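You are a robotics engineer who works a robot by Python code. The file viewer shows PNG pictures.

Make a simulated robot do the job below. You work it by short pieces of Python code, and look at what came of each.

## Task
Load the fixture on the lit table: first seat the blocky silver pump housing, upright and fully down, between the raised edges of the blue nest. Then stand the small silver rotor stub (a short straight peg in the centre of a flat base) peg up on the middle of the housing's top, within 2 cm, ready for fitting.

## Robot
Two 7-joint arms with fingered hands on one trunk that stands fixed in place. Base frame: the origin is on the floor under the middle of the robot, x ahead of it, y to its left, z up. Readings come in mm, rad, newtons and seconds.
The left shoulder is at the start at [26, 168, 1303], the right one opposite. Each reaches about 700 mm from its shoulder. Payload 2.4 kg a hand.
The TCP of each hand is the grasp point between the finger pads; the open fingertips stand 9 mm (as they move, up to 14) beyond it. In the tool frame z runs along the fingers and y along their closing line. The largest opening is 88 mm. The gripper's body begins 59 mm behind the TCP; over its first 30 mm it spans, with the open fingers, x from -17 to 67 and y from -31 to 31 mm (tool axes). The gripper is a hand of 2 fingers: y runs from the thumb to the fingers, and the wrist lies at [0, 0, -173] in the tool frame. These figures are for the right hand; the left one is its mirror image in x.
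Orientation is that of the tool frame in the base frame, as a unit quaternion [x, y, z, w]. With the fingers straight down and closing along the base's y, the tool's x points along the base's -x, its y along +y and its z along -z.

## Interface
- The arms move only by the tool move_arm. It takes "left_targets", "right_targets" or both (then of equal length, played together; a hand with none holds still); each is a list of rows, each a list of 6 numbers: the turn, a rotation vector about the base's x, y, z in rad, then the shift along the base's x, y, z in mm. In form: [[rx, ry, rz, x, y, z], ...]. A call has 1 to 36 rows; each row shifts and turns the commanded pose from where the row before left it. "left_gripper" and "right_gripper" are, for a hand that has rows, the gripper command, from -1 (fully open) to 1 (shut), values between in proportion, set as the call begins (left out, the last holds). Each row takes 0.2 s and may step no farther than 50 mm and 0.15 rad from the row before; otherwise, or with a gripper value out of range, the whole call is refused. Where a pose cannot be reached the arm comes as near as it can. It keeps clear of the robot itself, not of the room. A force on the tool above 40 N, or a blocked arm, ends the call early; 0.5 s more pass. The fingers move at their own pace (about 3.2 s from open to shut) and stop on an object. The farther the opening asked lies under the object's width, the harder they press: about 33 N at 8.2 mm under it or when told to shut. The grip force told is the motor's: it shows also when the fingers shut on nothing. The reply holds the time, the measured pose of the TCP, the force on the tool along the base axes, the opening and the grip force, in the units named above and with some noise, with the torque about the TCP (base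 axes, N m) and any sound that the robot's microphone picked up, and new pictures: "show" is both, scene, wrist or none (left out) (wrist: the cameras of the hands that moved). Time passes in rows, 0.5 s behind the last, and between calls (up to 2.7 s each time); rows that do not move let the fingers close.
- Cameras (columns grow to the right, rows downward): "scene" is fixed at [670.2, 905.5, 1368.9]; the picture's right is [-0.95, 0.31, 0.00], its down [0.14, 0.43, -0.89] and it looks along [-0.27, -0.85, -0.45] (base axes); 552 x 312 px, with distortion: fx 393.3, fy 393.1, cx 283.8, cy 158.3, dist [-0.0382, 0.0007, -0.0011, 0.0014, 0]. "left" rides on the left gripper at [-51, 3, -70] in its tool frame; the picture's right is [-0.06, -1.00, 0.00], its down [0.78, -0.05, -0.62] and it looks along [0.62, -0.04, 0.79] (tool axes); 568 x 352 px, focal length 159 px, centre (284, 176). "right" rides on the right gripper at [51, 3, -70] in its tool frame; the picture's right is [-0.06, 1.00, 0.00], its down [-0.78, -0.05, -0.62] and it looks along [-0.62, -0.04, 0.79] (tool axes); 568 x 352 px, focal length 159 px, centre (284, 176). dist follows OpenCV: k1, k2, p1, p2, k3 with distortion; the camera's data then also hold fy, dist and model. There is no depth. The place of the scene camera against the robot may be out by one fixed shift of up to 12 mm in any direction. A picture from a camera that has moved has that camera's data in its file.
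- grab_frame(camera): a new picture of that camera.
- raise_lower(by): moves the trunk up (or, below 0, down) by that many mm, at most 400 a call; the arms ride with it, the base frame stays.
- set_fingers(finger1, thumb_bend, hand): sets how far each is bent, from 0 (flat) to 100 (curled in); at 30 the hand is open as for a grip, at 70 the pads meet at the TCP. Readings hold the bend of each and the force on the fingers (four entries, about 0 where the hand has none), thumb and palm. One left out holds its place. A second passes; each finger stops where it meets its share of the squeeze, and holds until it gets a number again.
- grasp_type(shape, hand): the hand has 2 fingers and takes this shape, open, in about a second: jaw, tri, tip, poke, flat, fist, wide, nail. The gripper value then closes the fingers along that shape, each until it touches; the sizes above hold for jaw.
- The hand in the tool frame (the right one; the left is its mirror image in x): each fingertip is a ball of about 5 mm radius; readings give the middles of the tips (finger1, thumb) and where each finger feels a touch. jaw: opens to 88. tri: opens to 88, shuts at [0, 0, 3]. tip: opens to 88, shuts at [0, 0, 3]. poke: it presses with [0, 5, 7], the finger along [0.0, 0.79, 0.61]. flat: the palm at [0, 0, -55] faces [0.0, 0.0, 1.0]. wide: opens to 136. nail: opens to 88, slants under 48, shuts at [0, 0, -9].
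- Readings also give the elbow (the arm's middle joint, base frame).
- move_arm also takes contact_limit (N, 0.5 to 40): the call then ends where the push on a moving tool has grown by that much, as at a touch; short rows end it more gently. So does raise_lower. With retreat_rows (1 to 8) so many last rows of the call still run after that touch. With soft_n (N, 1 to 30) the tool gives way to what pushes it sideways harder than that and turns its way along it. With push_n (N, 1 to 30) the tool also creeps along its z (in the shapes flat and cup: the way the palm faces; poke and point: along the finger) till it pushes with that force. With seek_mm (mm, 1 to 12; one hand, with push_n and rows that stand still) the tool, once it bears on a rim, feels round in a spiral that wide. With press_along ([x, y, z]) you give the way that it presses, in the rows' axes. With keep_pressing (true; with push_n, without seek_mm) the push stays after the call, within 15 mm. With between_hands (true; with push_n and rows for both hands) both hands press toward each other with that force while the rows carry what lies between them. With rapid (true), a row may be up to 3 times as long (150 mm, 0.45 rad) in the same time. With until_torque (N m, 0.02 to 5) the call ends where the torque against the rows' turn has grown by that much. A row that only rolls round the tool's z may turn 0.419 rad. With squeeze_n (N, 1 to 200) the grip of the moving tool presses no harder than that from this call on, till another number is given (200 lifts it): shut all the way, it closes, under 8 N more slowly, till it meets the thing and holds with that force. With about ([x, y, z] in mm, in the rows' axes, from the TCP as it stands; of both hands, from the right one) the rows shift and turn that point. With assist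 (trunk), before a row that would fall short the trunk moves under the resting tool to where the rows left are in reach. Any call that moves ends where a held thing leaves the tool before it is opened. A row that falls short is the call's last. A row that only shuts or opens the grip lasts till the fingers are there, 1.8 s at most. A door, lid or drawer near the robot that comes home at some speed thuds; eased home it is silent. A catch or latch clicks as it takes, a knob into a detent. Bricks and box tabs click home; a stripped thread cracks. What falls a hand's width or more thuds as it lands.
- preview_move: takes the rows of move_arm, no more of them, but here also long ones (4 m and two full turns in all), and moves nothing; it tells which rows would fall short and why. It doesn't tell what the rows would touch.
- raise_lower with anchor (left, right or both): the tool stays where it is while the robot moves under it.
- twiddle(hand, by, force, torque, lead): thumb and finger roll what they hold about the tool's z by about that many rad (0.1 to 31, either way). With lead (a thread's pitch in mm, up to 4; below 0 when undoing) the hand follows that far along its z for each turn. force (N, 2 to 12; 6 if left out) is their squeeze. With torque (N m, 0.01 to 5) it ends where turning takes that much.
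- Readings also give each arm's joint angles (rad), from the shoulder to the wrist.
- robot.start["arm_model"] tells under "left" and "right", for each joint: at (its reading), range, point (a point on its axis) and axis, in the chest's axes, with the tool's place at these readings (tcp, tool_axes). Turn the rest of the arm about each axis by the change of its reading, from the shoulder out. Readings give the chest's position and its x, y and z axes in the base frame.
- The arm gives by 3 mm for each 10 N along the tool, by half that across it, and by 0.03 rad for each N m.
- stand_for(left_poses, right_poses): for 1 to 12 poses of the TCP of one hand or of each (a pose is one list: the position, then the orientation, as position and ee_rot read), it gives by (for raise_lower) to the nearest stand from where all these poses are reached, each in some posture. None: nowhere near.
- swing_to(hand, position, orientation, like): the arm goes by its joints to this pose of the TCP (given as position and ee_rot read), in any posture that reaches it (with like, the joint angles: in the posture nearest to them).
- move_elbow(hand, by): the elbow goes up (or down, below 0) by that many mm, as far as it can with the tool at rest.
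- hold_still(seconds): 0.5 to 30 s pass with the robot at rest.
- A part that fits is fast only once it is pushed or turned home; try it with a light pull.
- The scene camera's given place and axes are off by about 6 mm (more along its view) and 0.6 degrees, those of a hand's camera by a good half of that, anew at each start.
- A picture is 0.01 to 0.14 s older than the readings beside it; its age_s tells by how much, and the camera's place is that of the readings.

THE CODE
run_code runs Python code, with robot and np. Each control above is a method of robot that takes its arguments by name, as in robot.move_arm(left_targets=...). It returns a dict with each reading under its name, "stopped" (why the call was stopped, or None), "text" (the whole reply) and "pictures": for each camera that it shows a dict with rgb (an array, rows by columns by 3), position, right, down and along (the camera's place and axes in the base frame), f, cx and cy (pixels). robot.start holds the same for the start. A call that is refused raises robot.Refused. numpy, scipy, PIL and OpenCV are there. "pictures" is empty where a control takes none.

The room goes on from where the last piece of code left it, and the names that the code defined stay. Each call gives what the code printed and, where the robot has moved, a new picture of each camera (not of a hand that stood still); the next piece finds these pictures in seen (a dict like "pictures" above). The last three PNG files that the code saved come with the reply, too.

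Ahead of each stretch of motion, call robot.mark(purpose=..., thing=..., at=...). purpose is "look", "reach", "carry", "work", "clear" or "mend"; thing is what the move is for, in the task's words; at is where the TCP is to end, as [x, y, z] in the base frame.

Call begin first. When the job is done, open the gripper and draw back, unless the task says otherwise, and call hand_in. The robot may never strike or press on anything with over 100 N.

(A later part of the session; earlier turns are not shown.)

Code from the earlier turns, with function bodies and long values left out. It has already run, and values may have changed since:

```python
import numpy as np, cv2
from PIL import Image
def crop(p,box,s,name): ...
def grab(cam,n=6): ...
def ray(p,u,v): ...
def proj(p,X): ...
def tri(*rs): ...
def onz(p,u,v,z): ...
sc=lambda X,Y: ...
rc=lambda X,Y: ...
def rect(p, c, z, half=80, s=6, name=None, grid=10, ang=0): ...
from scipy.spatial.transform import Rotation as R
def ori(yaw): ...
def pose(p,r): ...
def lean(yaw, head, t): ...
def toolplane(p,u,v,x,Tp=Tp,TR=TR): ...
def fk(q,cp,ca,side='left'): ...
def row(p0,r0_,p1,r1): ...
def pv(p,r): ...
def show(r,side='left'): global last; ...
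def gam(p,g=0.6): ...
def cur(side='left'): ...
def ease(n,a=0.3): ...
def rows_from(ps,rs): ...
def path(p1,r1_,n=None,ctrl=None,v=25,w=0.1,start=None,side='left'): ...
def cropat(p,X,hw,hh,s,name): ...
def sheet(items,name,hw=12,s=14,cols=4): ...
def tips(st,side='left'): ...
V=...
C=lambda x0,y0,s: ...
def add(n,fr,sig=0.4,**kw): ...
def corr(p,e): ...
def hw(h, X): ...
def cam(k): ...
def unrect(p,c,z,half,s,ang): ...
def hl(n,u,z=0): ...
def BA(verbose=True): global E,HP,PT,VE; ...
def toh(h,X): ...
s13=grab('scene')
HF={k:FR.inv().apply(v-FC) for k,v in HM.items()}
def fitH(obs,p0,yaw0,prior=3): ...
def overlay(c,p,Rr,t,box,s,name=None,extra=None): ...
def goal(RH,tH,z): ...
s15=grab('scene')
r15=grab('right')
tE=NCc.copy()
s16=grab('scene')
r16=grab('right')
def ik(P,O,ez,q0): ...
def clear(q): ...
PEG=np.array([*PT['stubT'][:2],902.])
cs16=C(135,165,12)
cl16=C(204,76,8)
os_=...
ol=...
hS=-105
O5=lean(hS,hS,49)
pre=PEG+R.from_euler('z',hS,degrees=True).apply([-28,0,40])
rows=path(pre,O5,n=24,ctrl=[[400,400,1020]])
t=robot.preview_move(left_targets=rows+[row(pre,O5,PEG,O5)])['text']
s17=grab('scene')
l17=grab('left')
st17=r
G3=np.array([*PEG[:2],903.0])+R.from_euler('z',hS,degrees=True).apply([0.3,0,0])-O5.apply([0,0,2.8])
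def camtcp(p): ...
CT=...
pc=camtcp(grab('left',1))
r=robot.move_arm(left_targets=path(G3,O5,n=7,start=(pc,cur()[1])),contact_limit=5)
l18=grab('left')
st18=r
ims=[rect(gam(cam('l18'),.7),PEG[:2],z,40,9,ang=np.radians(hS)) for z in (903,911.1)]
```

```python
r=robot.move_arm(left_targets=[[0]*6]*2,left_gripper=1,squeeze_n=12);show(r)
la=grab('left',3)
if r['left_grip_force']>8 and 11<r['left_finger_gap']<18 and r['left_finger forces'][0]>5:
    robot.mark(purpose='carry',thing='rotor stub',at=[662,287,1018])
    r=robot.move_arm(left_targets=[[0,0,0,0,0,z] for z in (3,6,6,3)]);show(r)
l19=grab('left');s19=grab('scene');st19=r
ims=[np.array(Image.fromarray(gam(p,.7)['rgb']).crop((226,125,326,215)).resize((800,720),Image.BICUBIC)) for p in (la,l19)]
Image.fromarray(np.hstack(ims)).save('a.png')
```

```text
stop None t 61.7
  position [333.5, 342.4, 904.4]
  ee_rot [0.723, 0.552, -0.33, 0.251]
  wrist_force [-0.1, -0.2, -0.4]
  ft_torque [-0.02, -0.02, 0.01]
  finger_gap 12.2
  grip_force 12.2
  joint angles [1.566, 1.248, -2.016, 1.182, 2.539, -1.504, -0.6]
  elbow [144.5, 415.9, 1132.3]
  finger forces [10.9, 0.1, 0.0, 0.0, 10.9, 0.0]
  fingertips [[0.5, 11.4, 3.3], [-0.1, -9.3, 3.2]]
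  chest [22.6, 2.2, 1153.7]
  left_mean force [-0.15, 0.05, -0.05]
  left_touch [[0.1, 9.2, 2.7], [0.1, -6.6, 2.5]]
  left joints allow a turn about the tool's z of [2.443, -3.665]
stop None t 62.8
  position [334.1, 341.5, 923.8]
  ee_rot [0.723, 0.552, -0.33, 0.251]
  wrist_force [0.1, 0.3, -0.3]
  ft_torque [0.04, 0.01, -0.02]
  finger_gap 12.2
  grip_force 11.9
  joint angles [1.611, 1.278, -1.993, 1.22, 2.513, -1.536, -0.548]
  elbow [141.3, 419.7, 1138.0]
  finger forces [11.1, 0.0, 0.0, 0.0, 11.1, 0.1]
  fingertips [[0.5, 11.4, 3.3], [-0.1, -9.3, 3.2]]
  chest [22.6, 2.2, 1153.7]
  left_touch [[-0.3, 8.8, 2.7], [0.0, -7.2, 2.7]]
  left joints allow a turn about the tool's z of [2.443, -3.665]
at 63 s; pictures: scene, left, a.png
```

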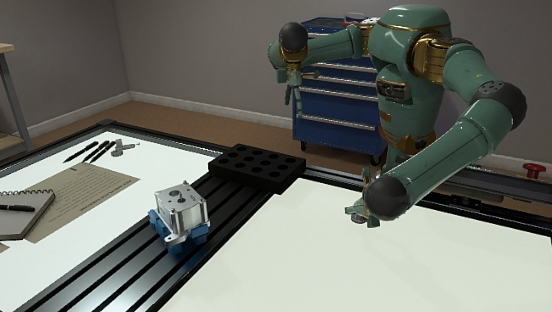

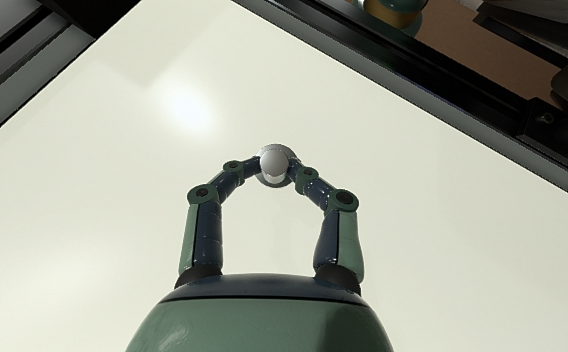

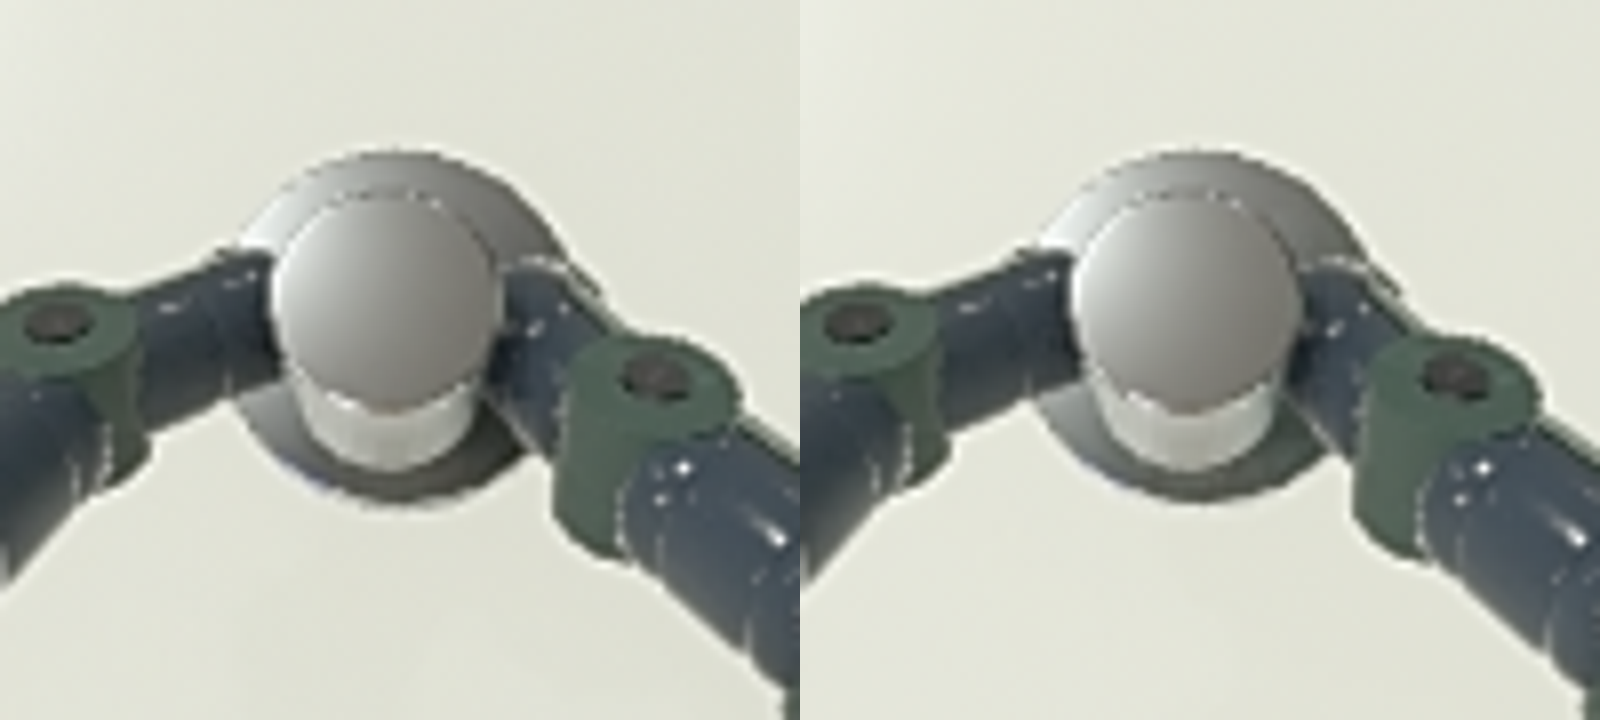

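```python
RHs=R.from_euler('z',198.0,degrees=True);tHs=np.array([663.4,291.7,944.3])
BT=tHs+RHs.apply([-3.0,5.0,51.3]);hP=28;O6=lean(hP,hP,49)
G4=BT-R.from_euler('z',hP,degrees=True).apply([7.1,0,-22.4]);print(BT,G4)
robot.mark(purpose='carry',thing='rotor stub',at=G4.tolist())
rows=path(G4+[0,0,22],O6,n=28,ctrl=[[365,345,1050],[600,290,1070]],start=(camtcp(l19),cur()[1]))
t=robot.preview_move(left_targets=rows+[[0,0,0,0,0,-25]])['text'];print(t)
if t.startswith('every'):
    r=robot.move_arm(left_targets=rows);show(r)
l20=grab('left');s20=grab('scene');r20=grab('right');st20=r;V['l20']=(l20,'left',r);VE['l20']=np.zeros(6);print(camtcp(l20))
overlay(cam('s'),s20,RHs,tHs,(135,145,225,235),12,'a.png');overlay(cam('l20'),l20,RHs,tHs,(215,120,335,220),10,'b.png')
```

```text
[667.8 287.9 995.6] [ 661.5  284.5 1018. ]
every row is in reach
left fingertips at the last pose, as now bent (base frame): [[659.0, 294.0, 1013.0], [668.0, 276.0, 1013.0]]
stop None t 69.5
  position [661.2, 283.3, 1039.9]
  ee_rot [-0.223, 0.884, 0.1, 0.398]
  wrist_force [0.3, -0.2, -0.5]
  ft_torque [0.0, 0.01, -0.03]
  finger_gap 12.2
  grip_force 12.1
  joint angles [1.829, 0.403, -2.117, 0.71, 1.325, -0.836, 2.621]
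  elbow [295.0, 251.6, 1184.9]
  finger forces [11.0, 0.1, 0.1, 0.0, 11.0, 0.0]
  fingertips [[0.5, 11.4, 3.3], [-0.1, -9.3, 3.2]]
  chest [23.3, 0.3, 1152.8]
  left_touch [[-0.2, 9.0, 2.6], [-0.3, -6.9, 3.0]]
  left joints allow a turn about the tool's z of [5.585, -0.349]
[ 660.5  285.1 1039.8]
at 69 s; pictures: scene, left, a.png, b.png
```

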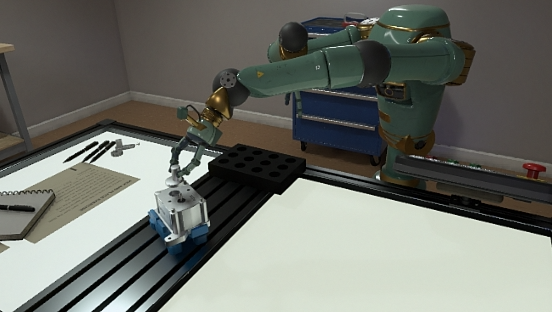

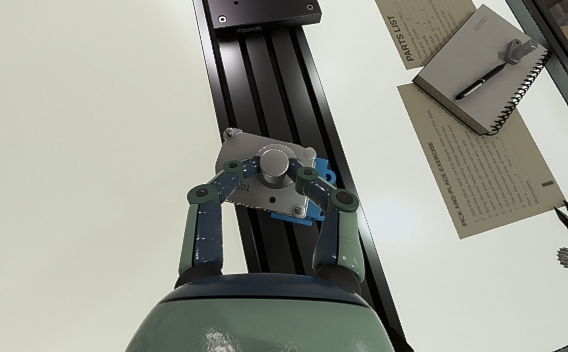

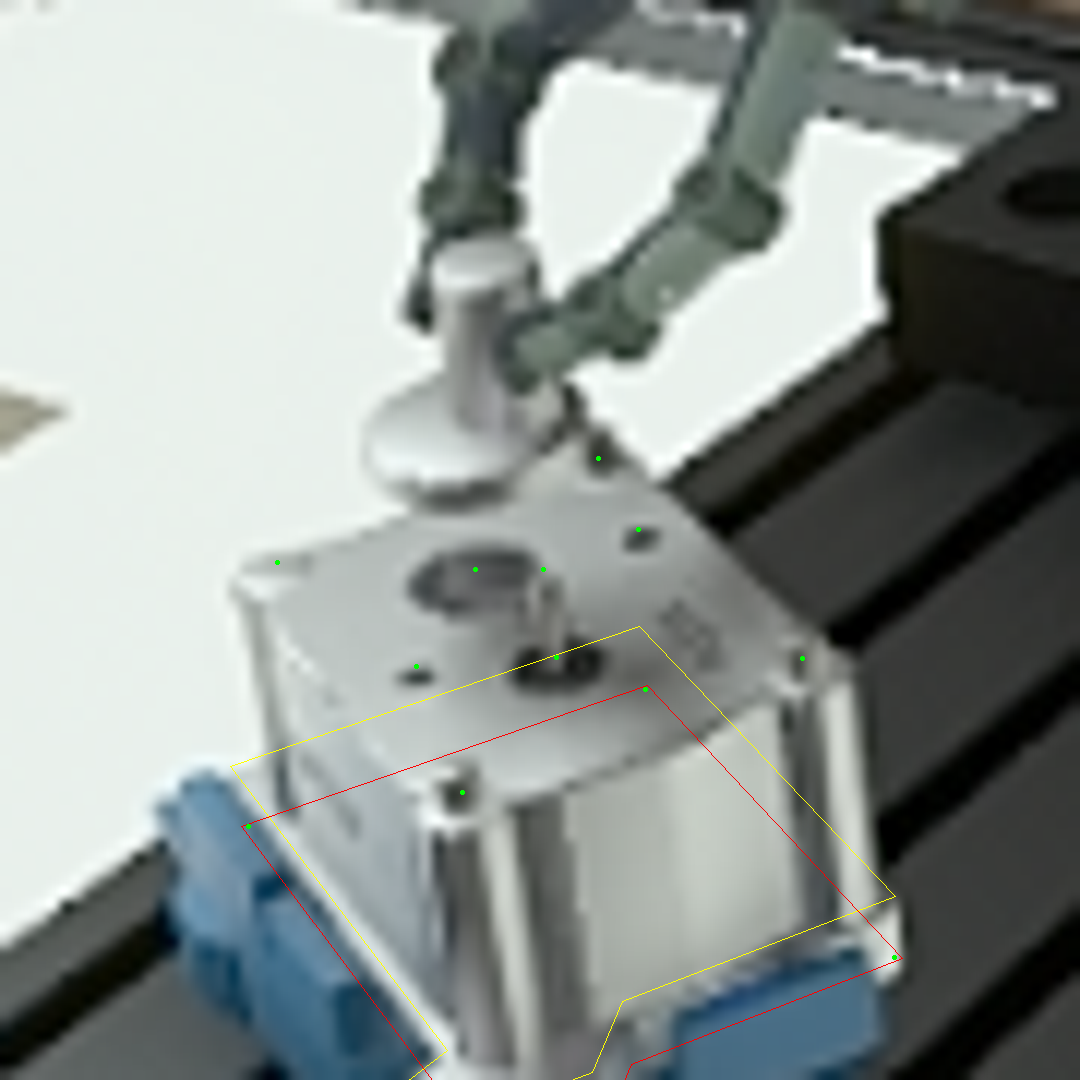

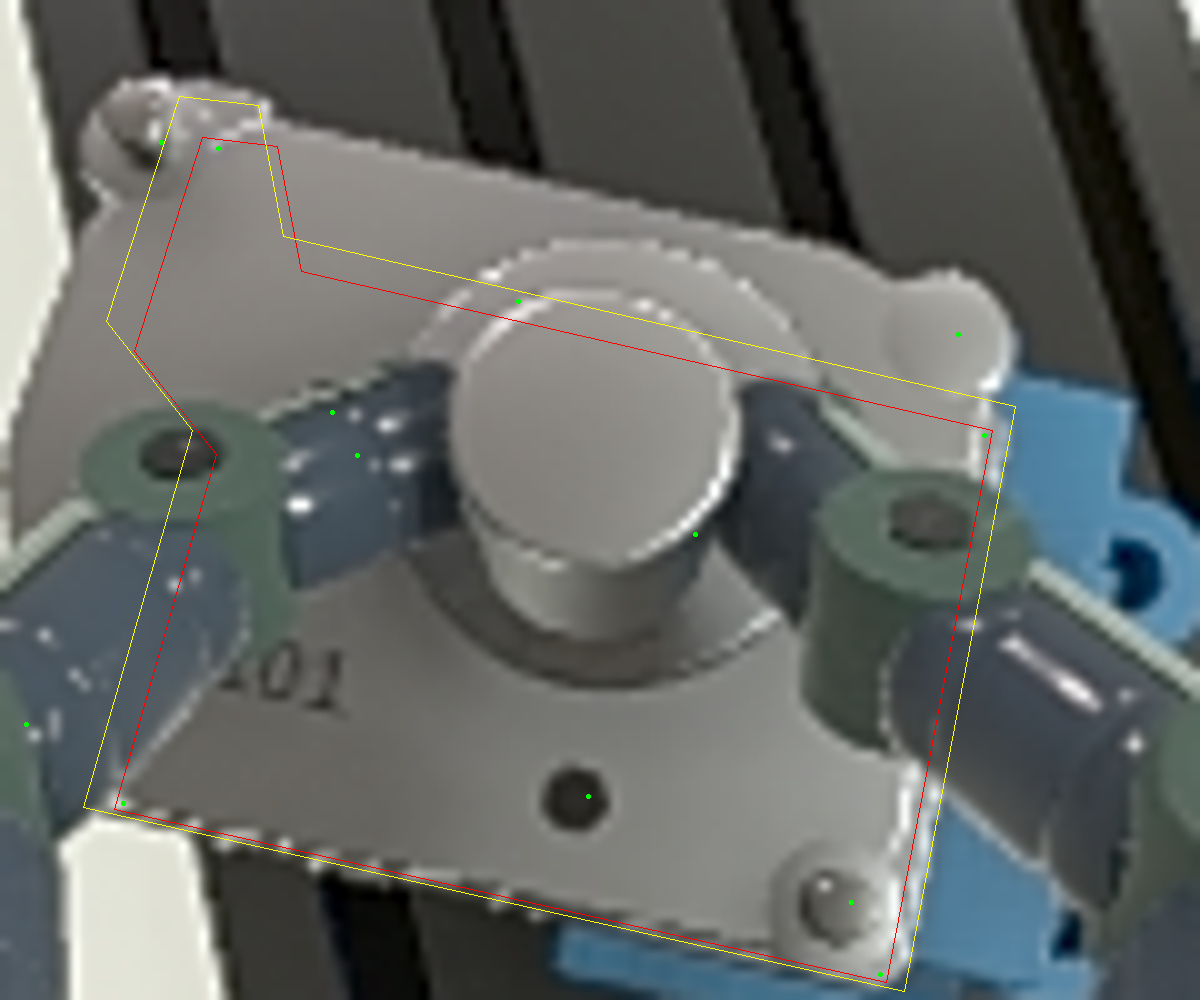

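```python
c20=C(215,120,10)
k2=onz(cam('l20'),*c20(575,799),995.6);off=k2-(tHs+RHs.apply(HF['k2']))
b=onz(cam('l20'),*c20(607,463),1039.8-22.4+3);loc=RHs.inv().apply(b-tHs-off);print(off,loc)
d=RHs.apply([-3-loc[0],5.2-loc[1],0]);print(d)
rows=[[0,0,0,d[0],d[1],-3]]+[[0,0,0,0,0,z] for z in (-4.5,-4.5,-4,-2.5,-1.5,-1,-.8,-.8,-.8,-.8,-.8,-.8)]
r=robot.move_arm(left_targets=rows,contact_limit=3);show(r)
l21=grab('left');s21=grab('scene');r21=grab('right');st21=r;V['l21']=(l21,'left',r);VE['l21']=np.zeros(6);print(camtcp(l21))
crop(gam(s21,.9),(135,155,225,245),12,'a.png');crop(gam(l21,.7),(205,110,345,230),9,'b.png');crop(gam(r21,.7),(400,245,510,335),11,'c.png')
```

```text
[-0.7  0.9  0. ] [-1.   5.  76.1]
[1.9 0.4 0. ]
stop stopped in row 12 (left hand): the force on the tool changed by as much as was asked; the commanded pose now lies on the row's line, as far along as the tool got t 72.3
  position [663.4, 283.8, 1018.1]
  ee_rot [-0.221, 0.884, 0.099, 0.4]
  wrist_force [-0.7, -1.2, 1.2]
  ft_torque [0.01, 0.02, -0.01]
  finger_gap 12.2
  grip_force 12.0
  joint angles [1.772, 0.386, -2.107, 0.665, 1.304, -0.798, 2.63]
  elbow [295.5, 245.9, 1170.3]
  finger forces [11.4, 0.1, 0.0, 0.1, 11.4, 0.0]
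  fingertips [[0.5, 11.4, 3.3], [-0.1, -9.3, 3.2]]
  chest [23.1, 0.1, 1152.8]
  left_touch [[0.6, 8.5, 2.8], [0.6, -7.3, 2.8]]
  left joints allow a turn about the tool's z of [5.585, -0.349]
  stopped in row 12 (left hand) the force on the tool changed by as much as was asked; the commanded pose now lies on the row's line, as far along as the tool got
[ 662.8  286.1 1018.3]
at 72 s; pictures: scene, left, a.png, b.png, c.png
```

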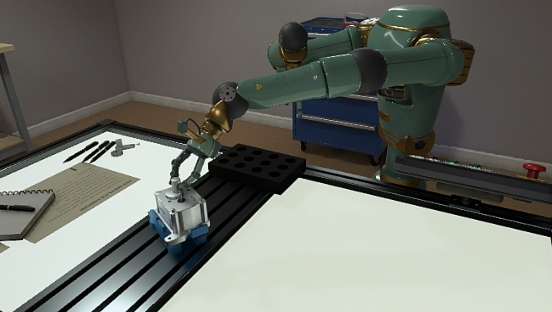

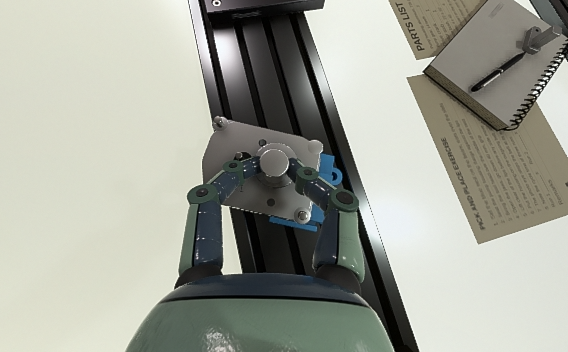

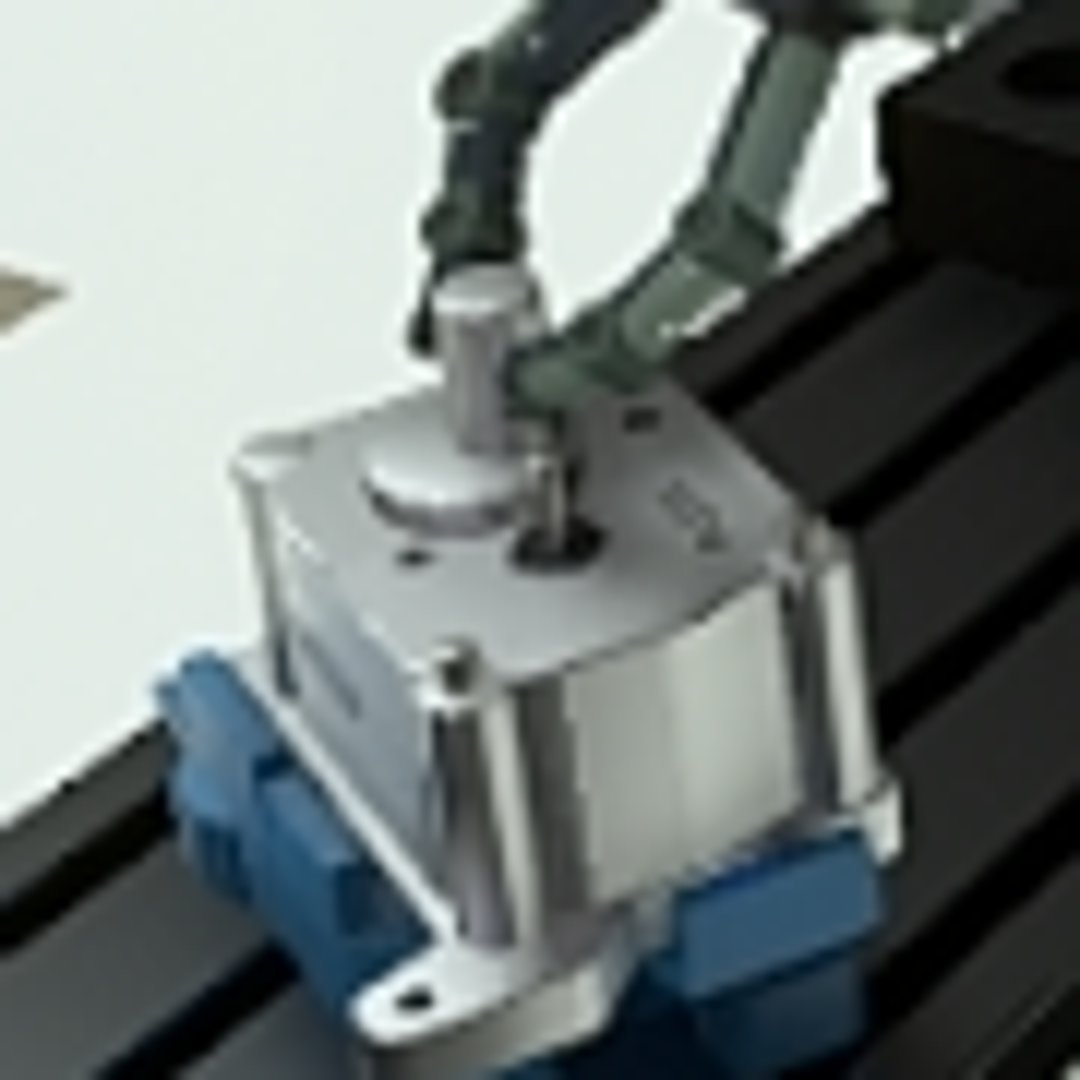

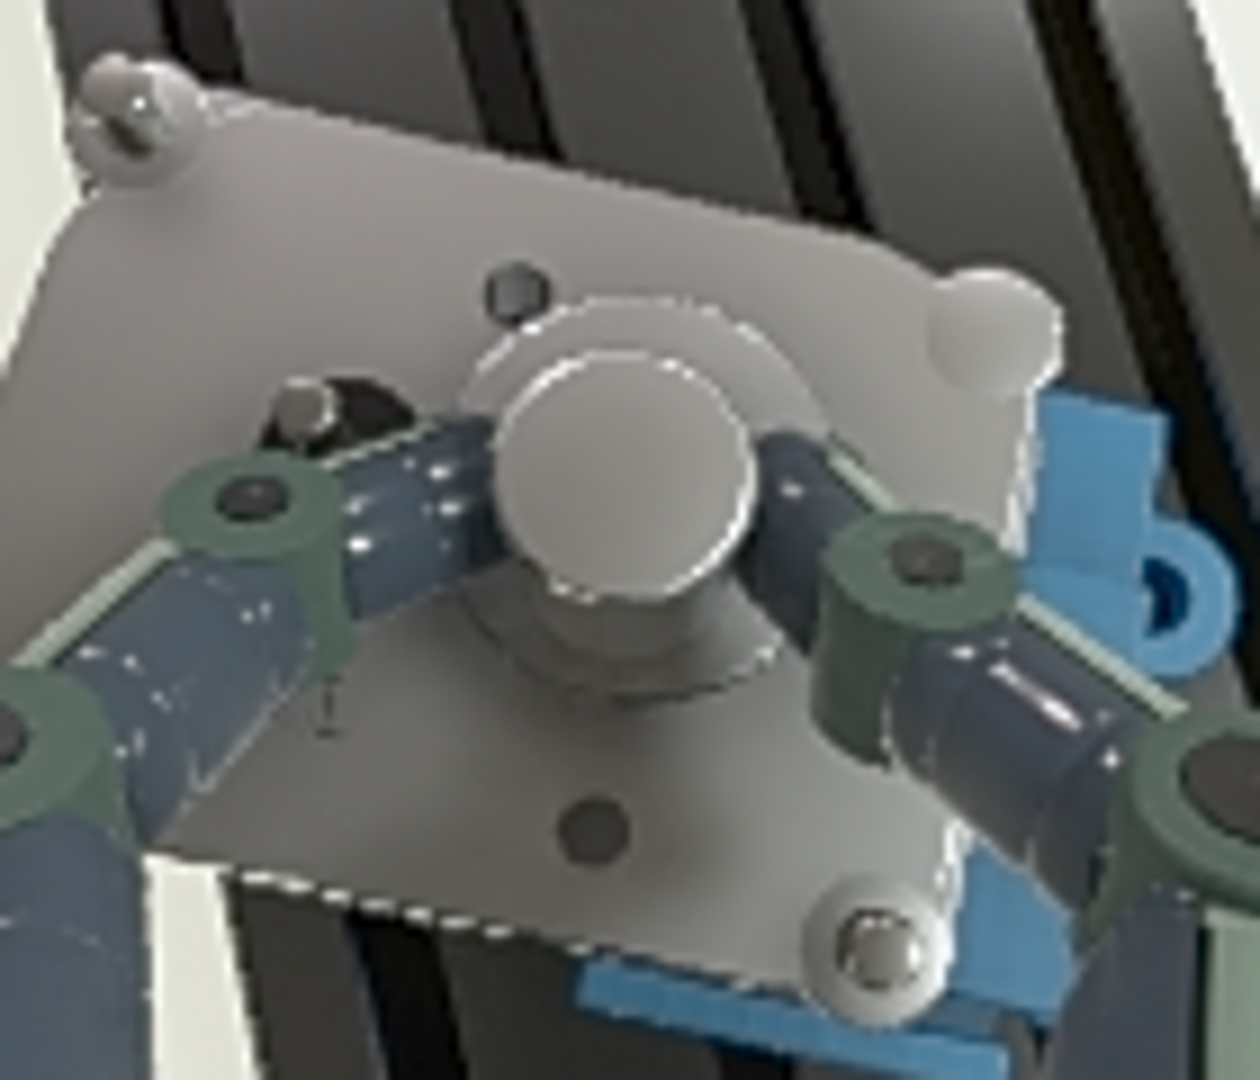

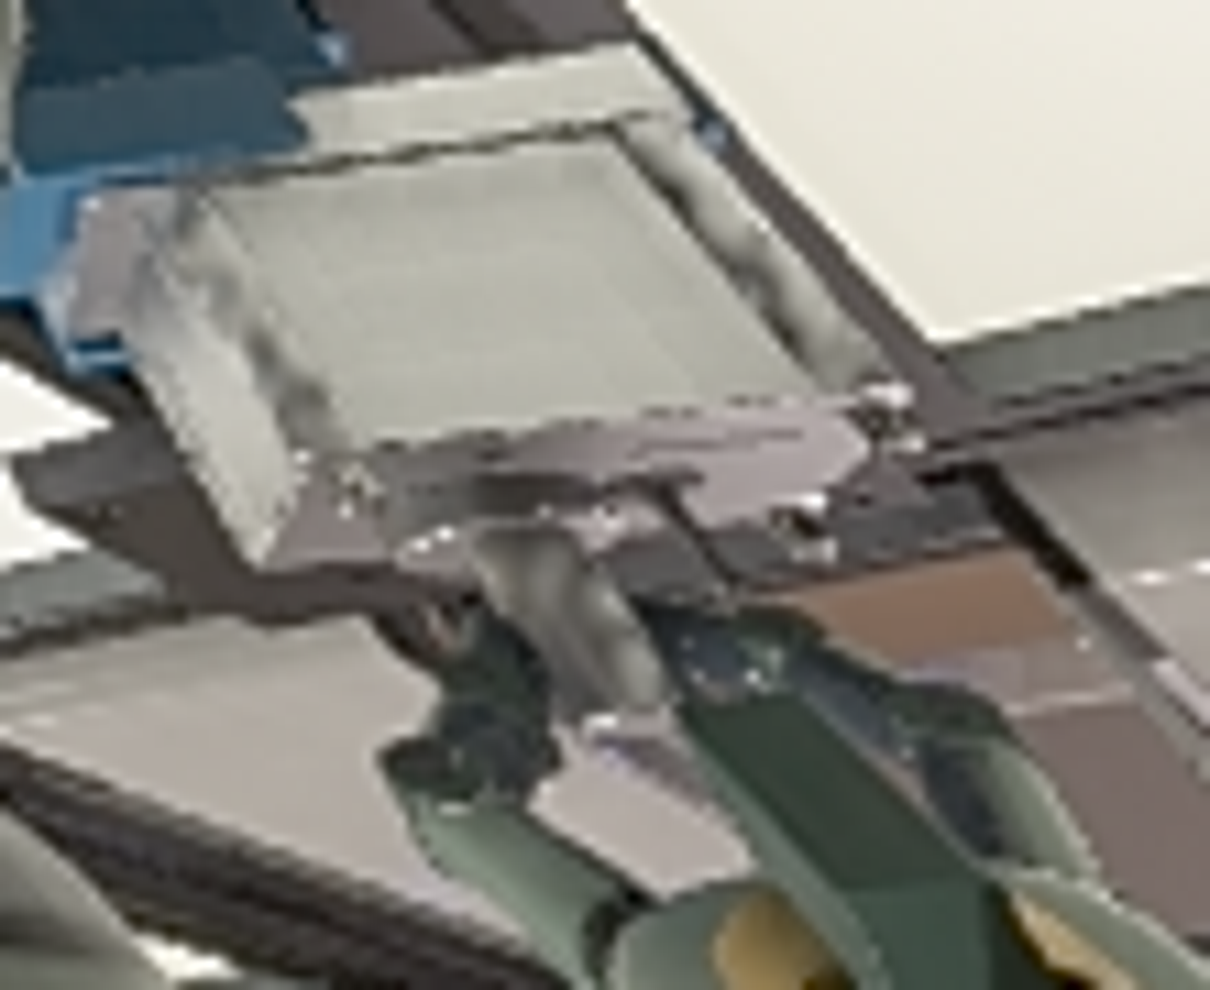

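```python
p,o=cur();b1=p+o.apply([0,0,-30])+[0,0,6];end=np.array([545,250,1085.])
robot.mark(purpose='clear',thing='rotor stub',at=end.tolist())
r=robot.move_arm(left_targets=[[0]*6],left_gripper=0.61);last=r;print(r['left_finger_gap'],r['left_finger forces'])
if r['left_finger_gap']>22:
    r=robot.move_arm(left_targets=path(b1,o,n=5,start=(p,o)));last=r
    l22=grab('left');V['l22']=(l22,'left',r);VE['l22']=np.zeros(6)
    rows=path(end,lean(15,15,49),n=8)
    t=robot.preview_move(left_targets=rows)['text'];print(t)
    if t.startswith('every'): r=robot.move_arm(left_targets=rows,left_gripper=-0.3)
    show(r)
l23=grab('left');s23=grab('scene');r23=grab('right');V['l23']=(l23,'left',r);VE['l23']=np.zeros(6)
crop(gam(s23,.9),(135,165,225,255),12,'a.png');rect(gam(cam('l22'),.7),tHs[:2],997,60,8,'b.png',ang=np.radians(18));cropat(gam(l23,.7),tHs+[0,0,40],55,50,10,'c.png')
```

```text
27.1 [0.0, 0.0, 0.0, 0.0, 0.0, 0.0]
every row is in reach
left fingertips at the last pose, as now bent (base frame): [[542.0, 268.0, 1084.0], [552.0, 232.0, 1084.0]]
stop None t 77.4
  position [543.0, 248.3, 1085.6]
  ee_rot [-0.121, 0.903, 0.054, 0.41]
  wrist_force [-0.8, -0.1, 0.0]
  ft_torque [0.03, 0.02, -0.01]
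  finger_gap 87.4
  grip_force 0.0
  joint angles [2.107, 0.894, -2.023, 1.721, 1.025, -1.072, 2.847]
  elbow [212.7, 361.1, 1225.6]
  finger forces [0.0, 0.1, 0.1, 0.0, 0.0, 0.0]
  fingertips [[0.5, 48.7, 3.4], [-0.3, -50.2, 3.3]]
  chest [22.9, 1.5, 1150.7]
  left joints allow a turn about the tool's z of [5.934, -0.175]
c.png (222, 43, 332, 143) 10
at 77 s; pictures: scene, left, a.png, b.png, c.png
```

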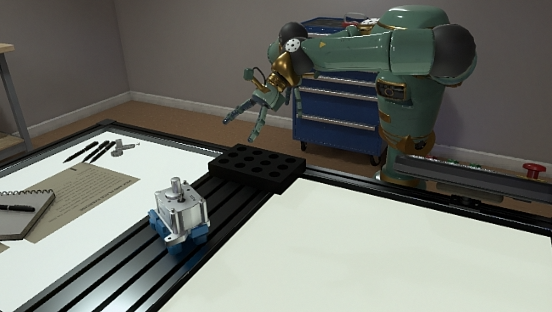

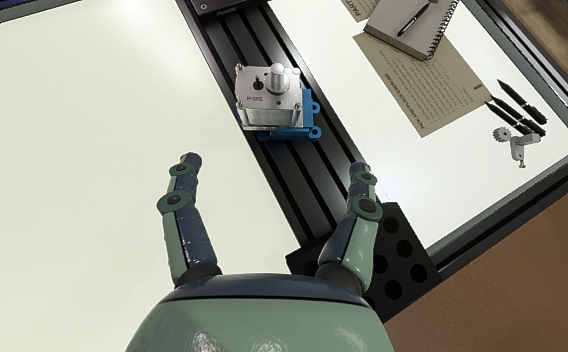

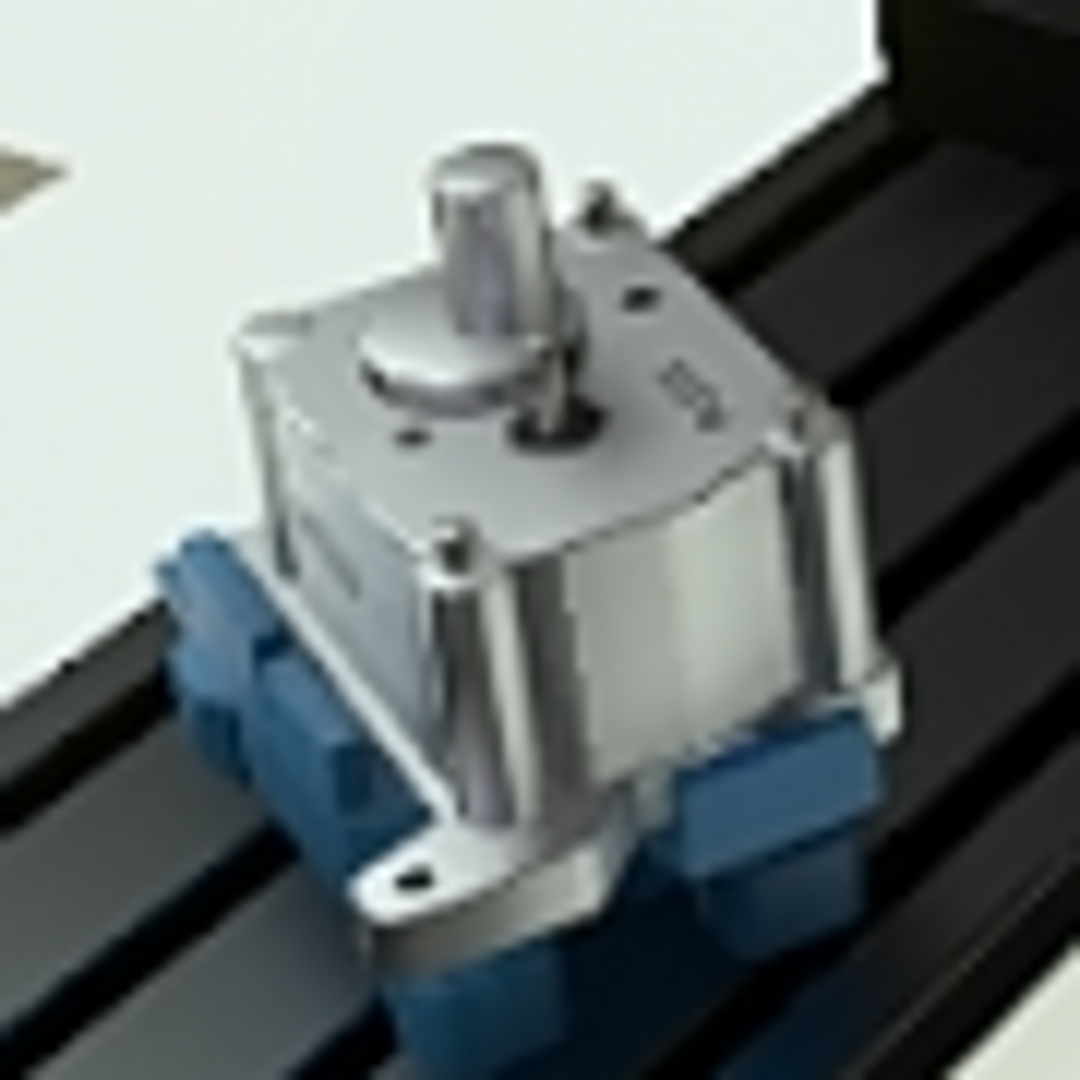

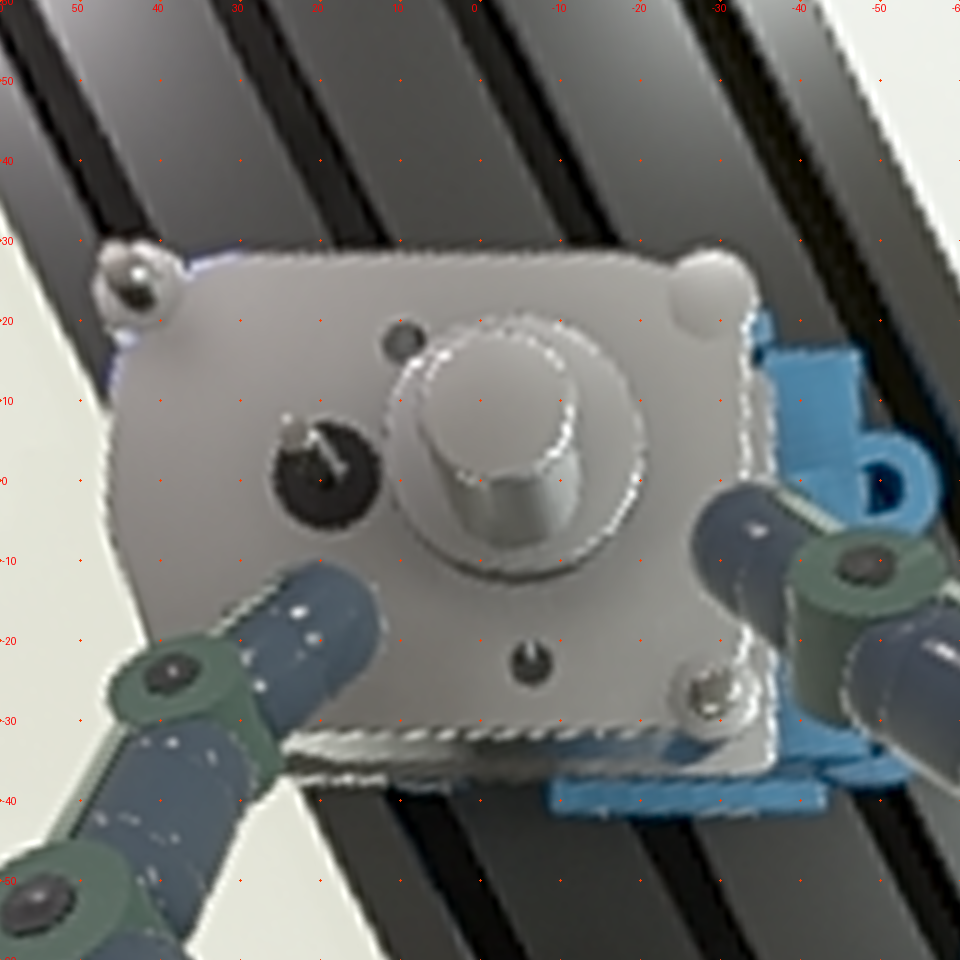

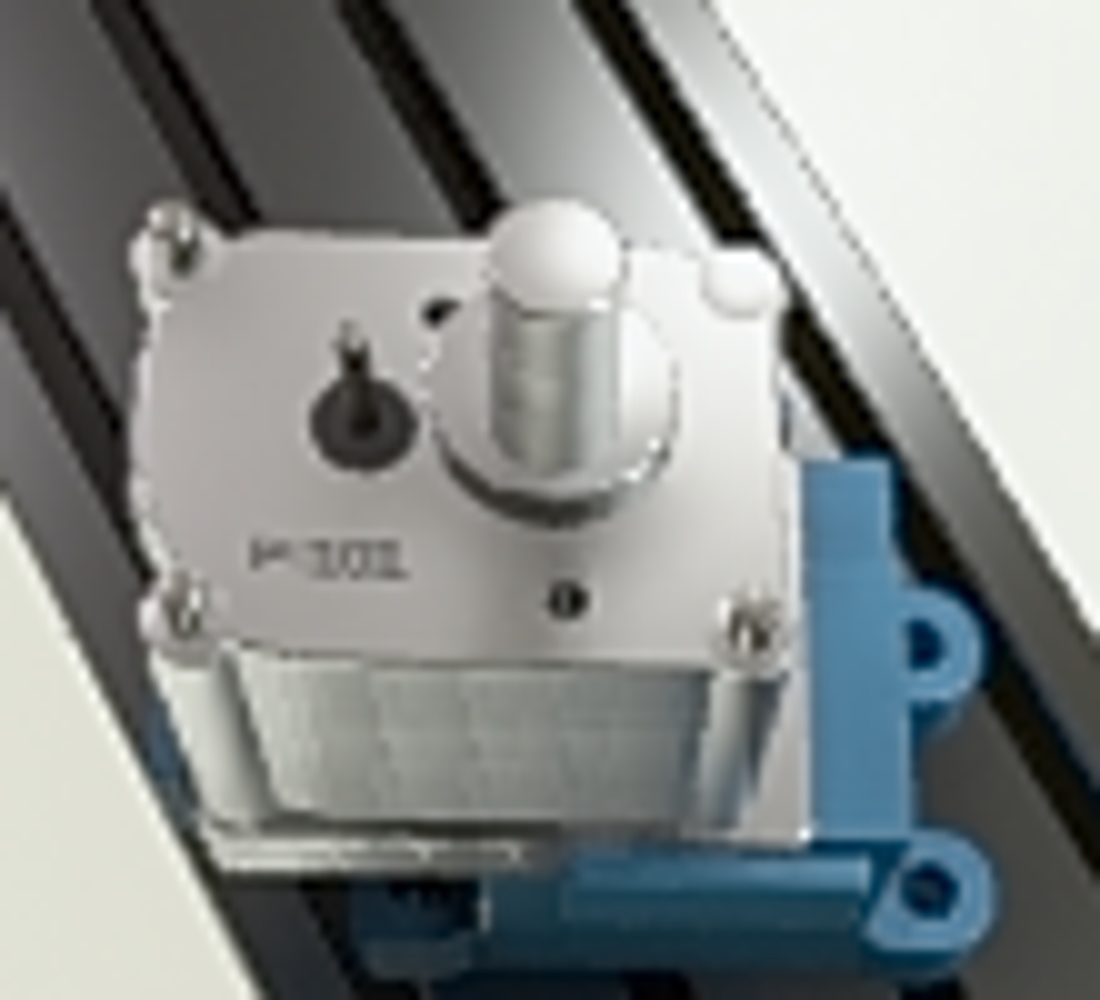

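```python
crop(l20,(480,15,560,85),12,'a.png');crop(l23,(480,110,560,180),12,'b.png');print(onz(cam('l20'),512,55,900))
```

```text
[1104.3   34.9  900. ]
at 77 s; pictures: a.png, b.png
```

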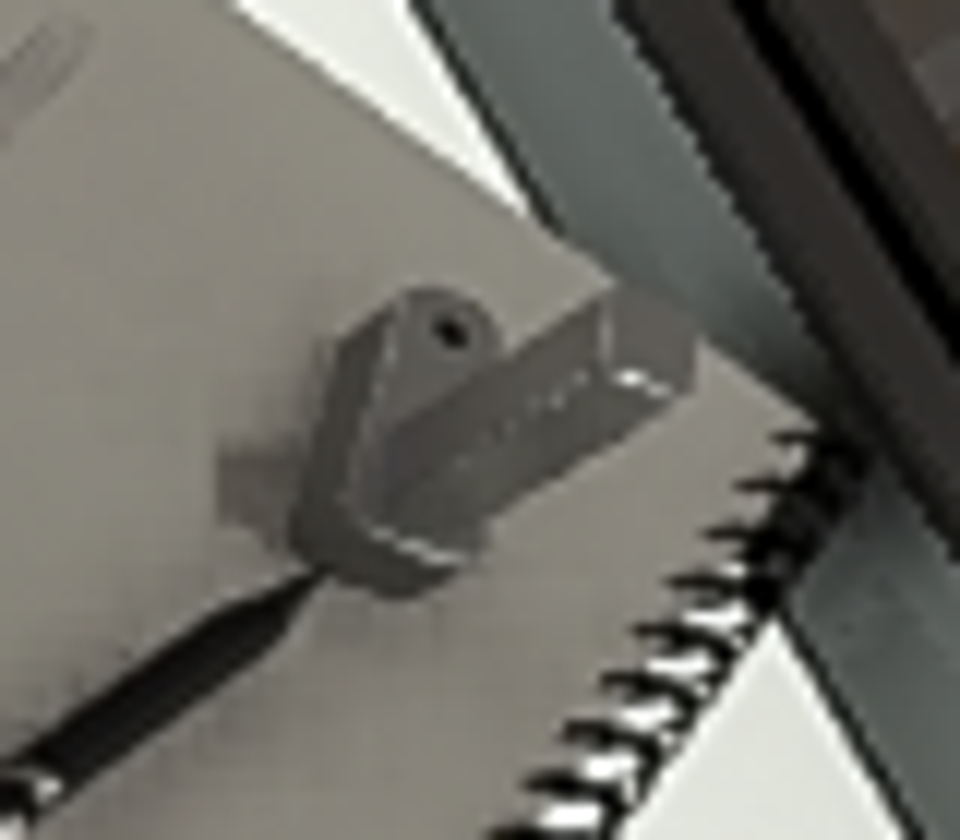

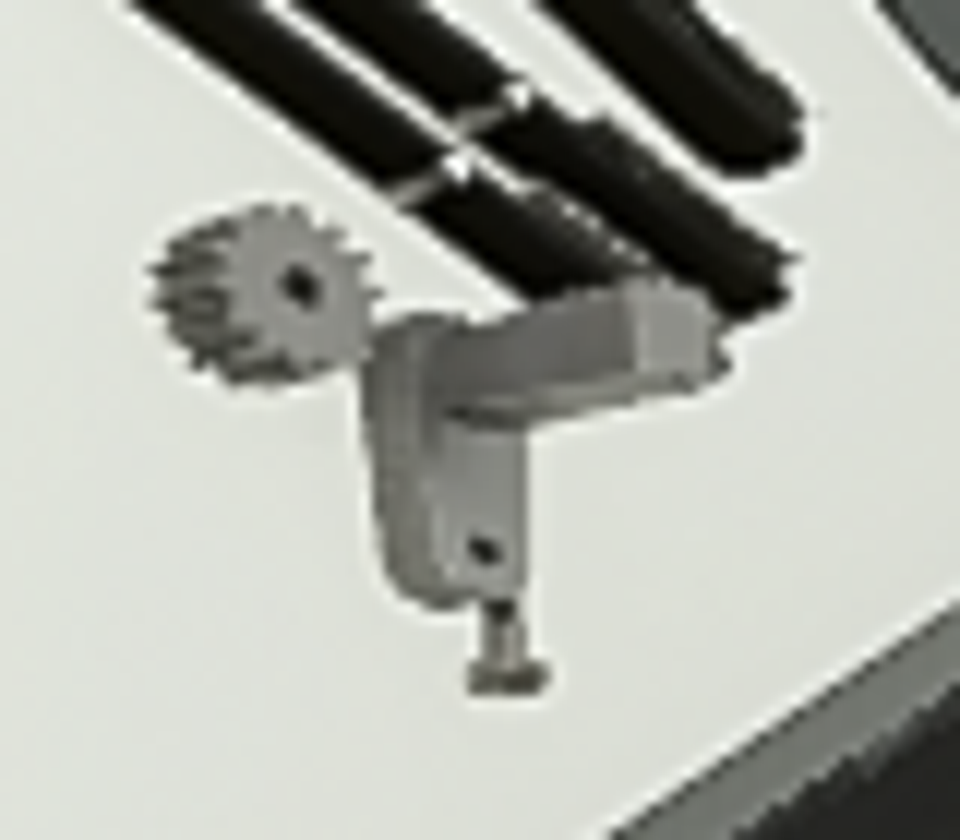

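Request:
hand_in()

```text
Handed in.
```

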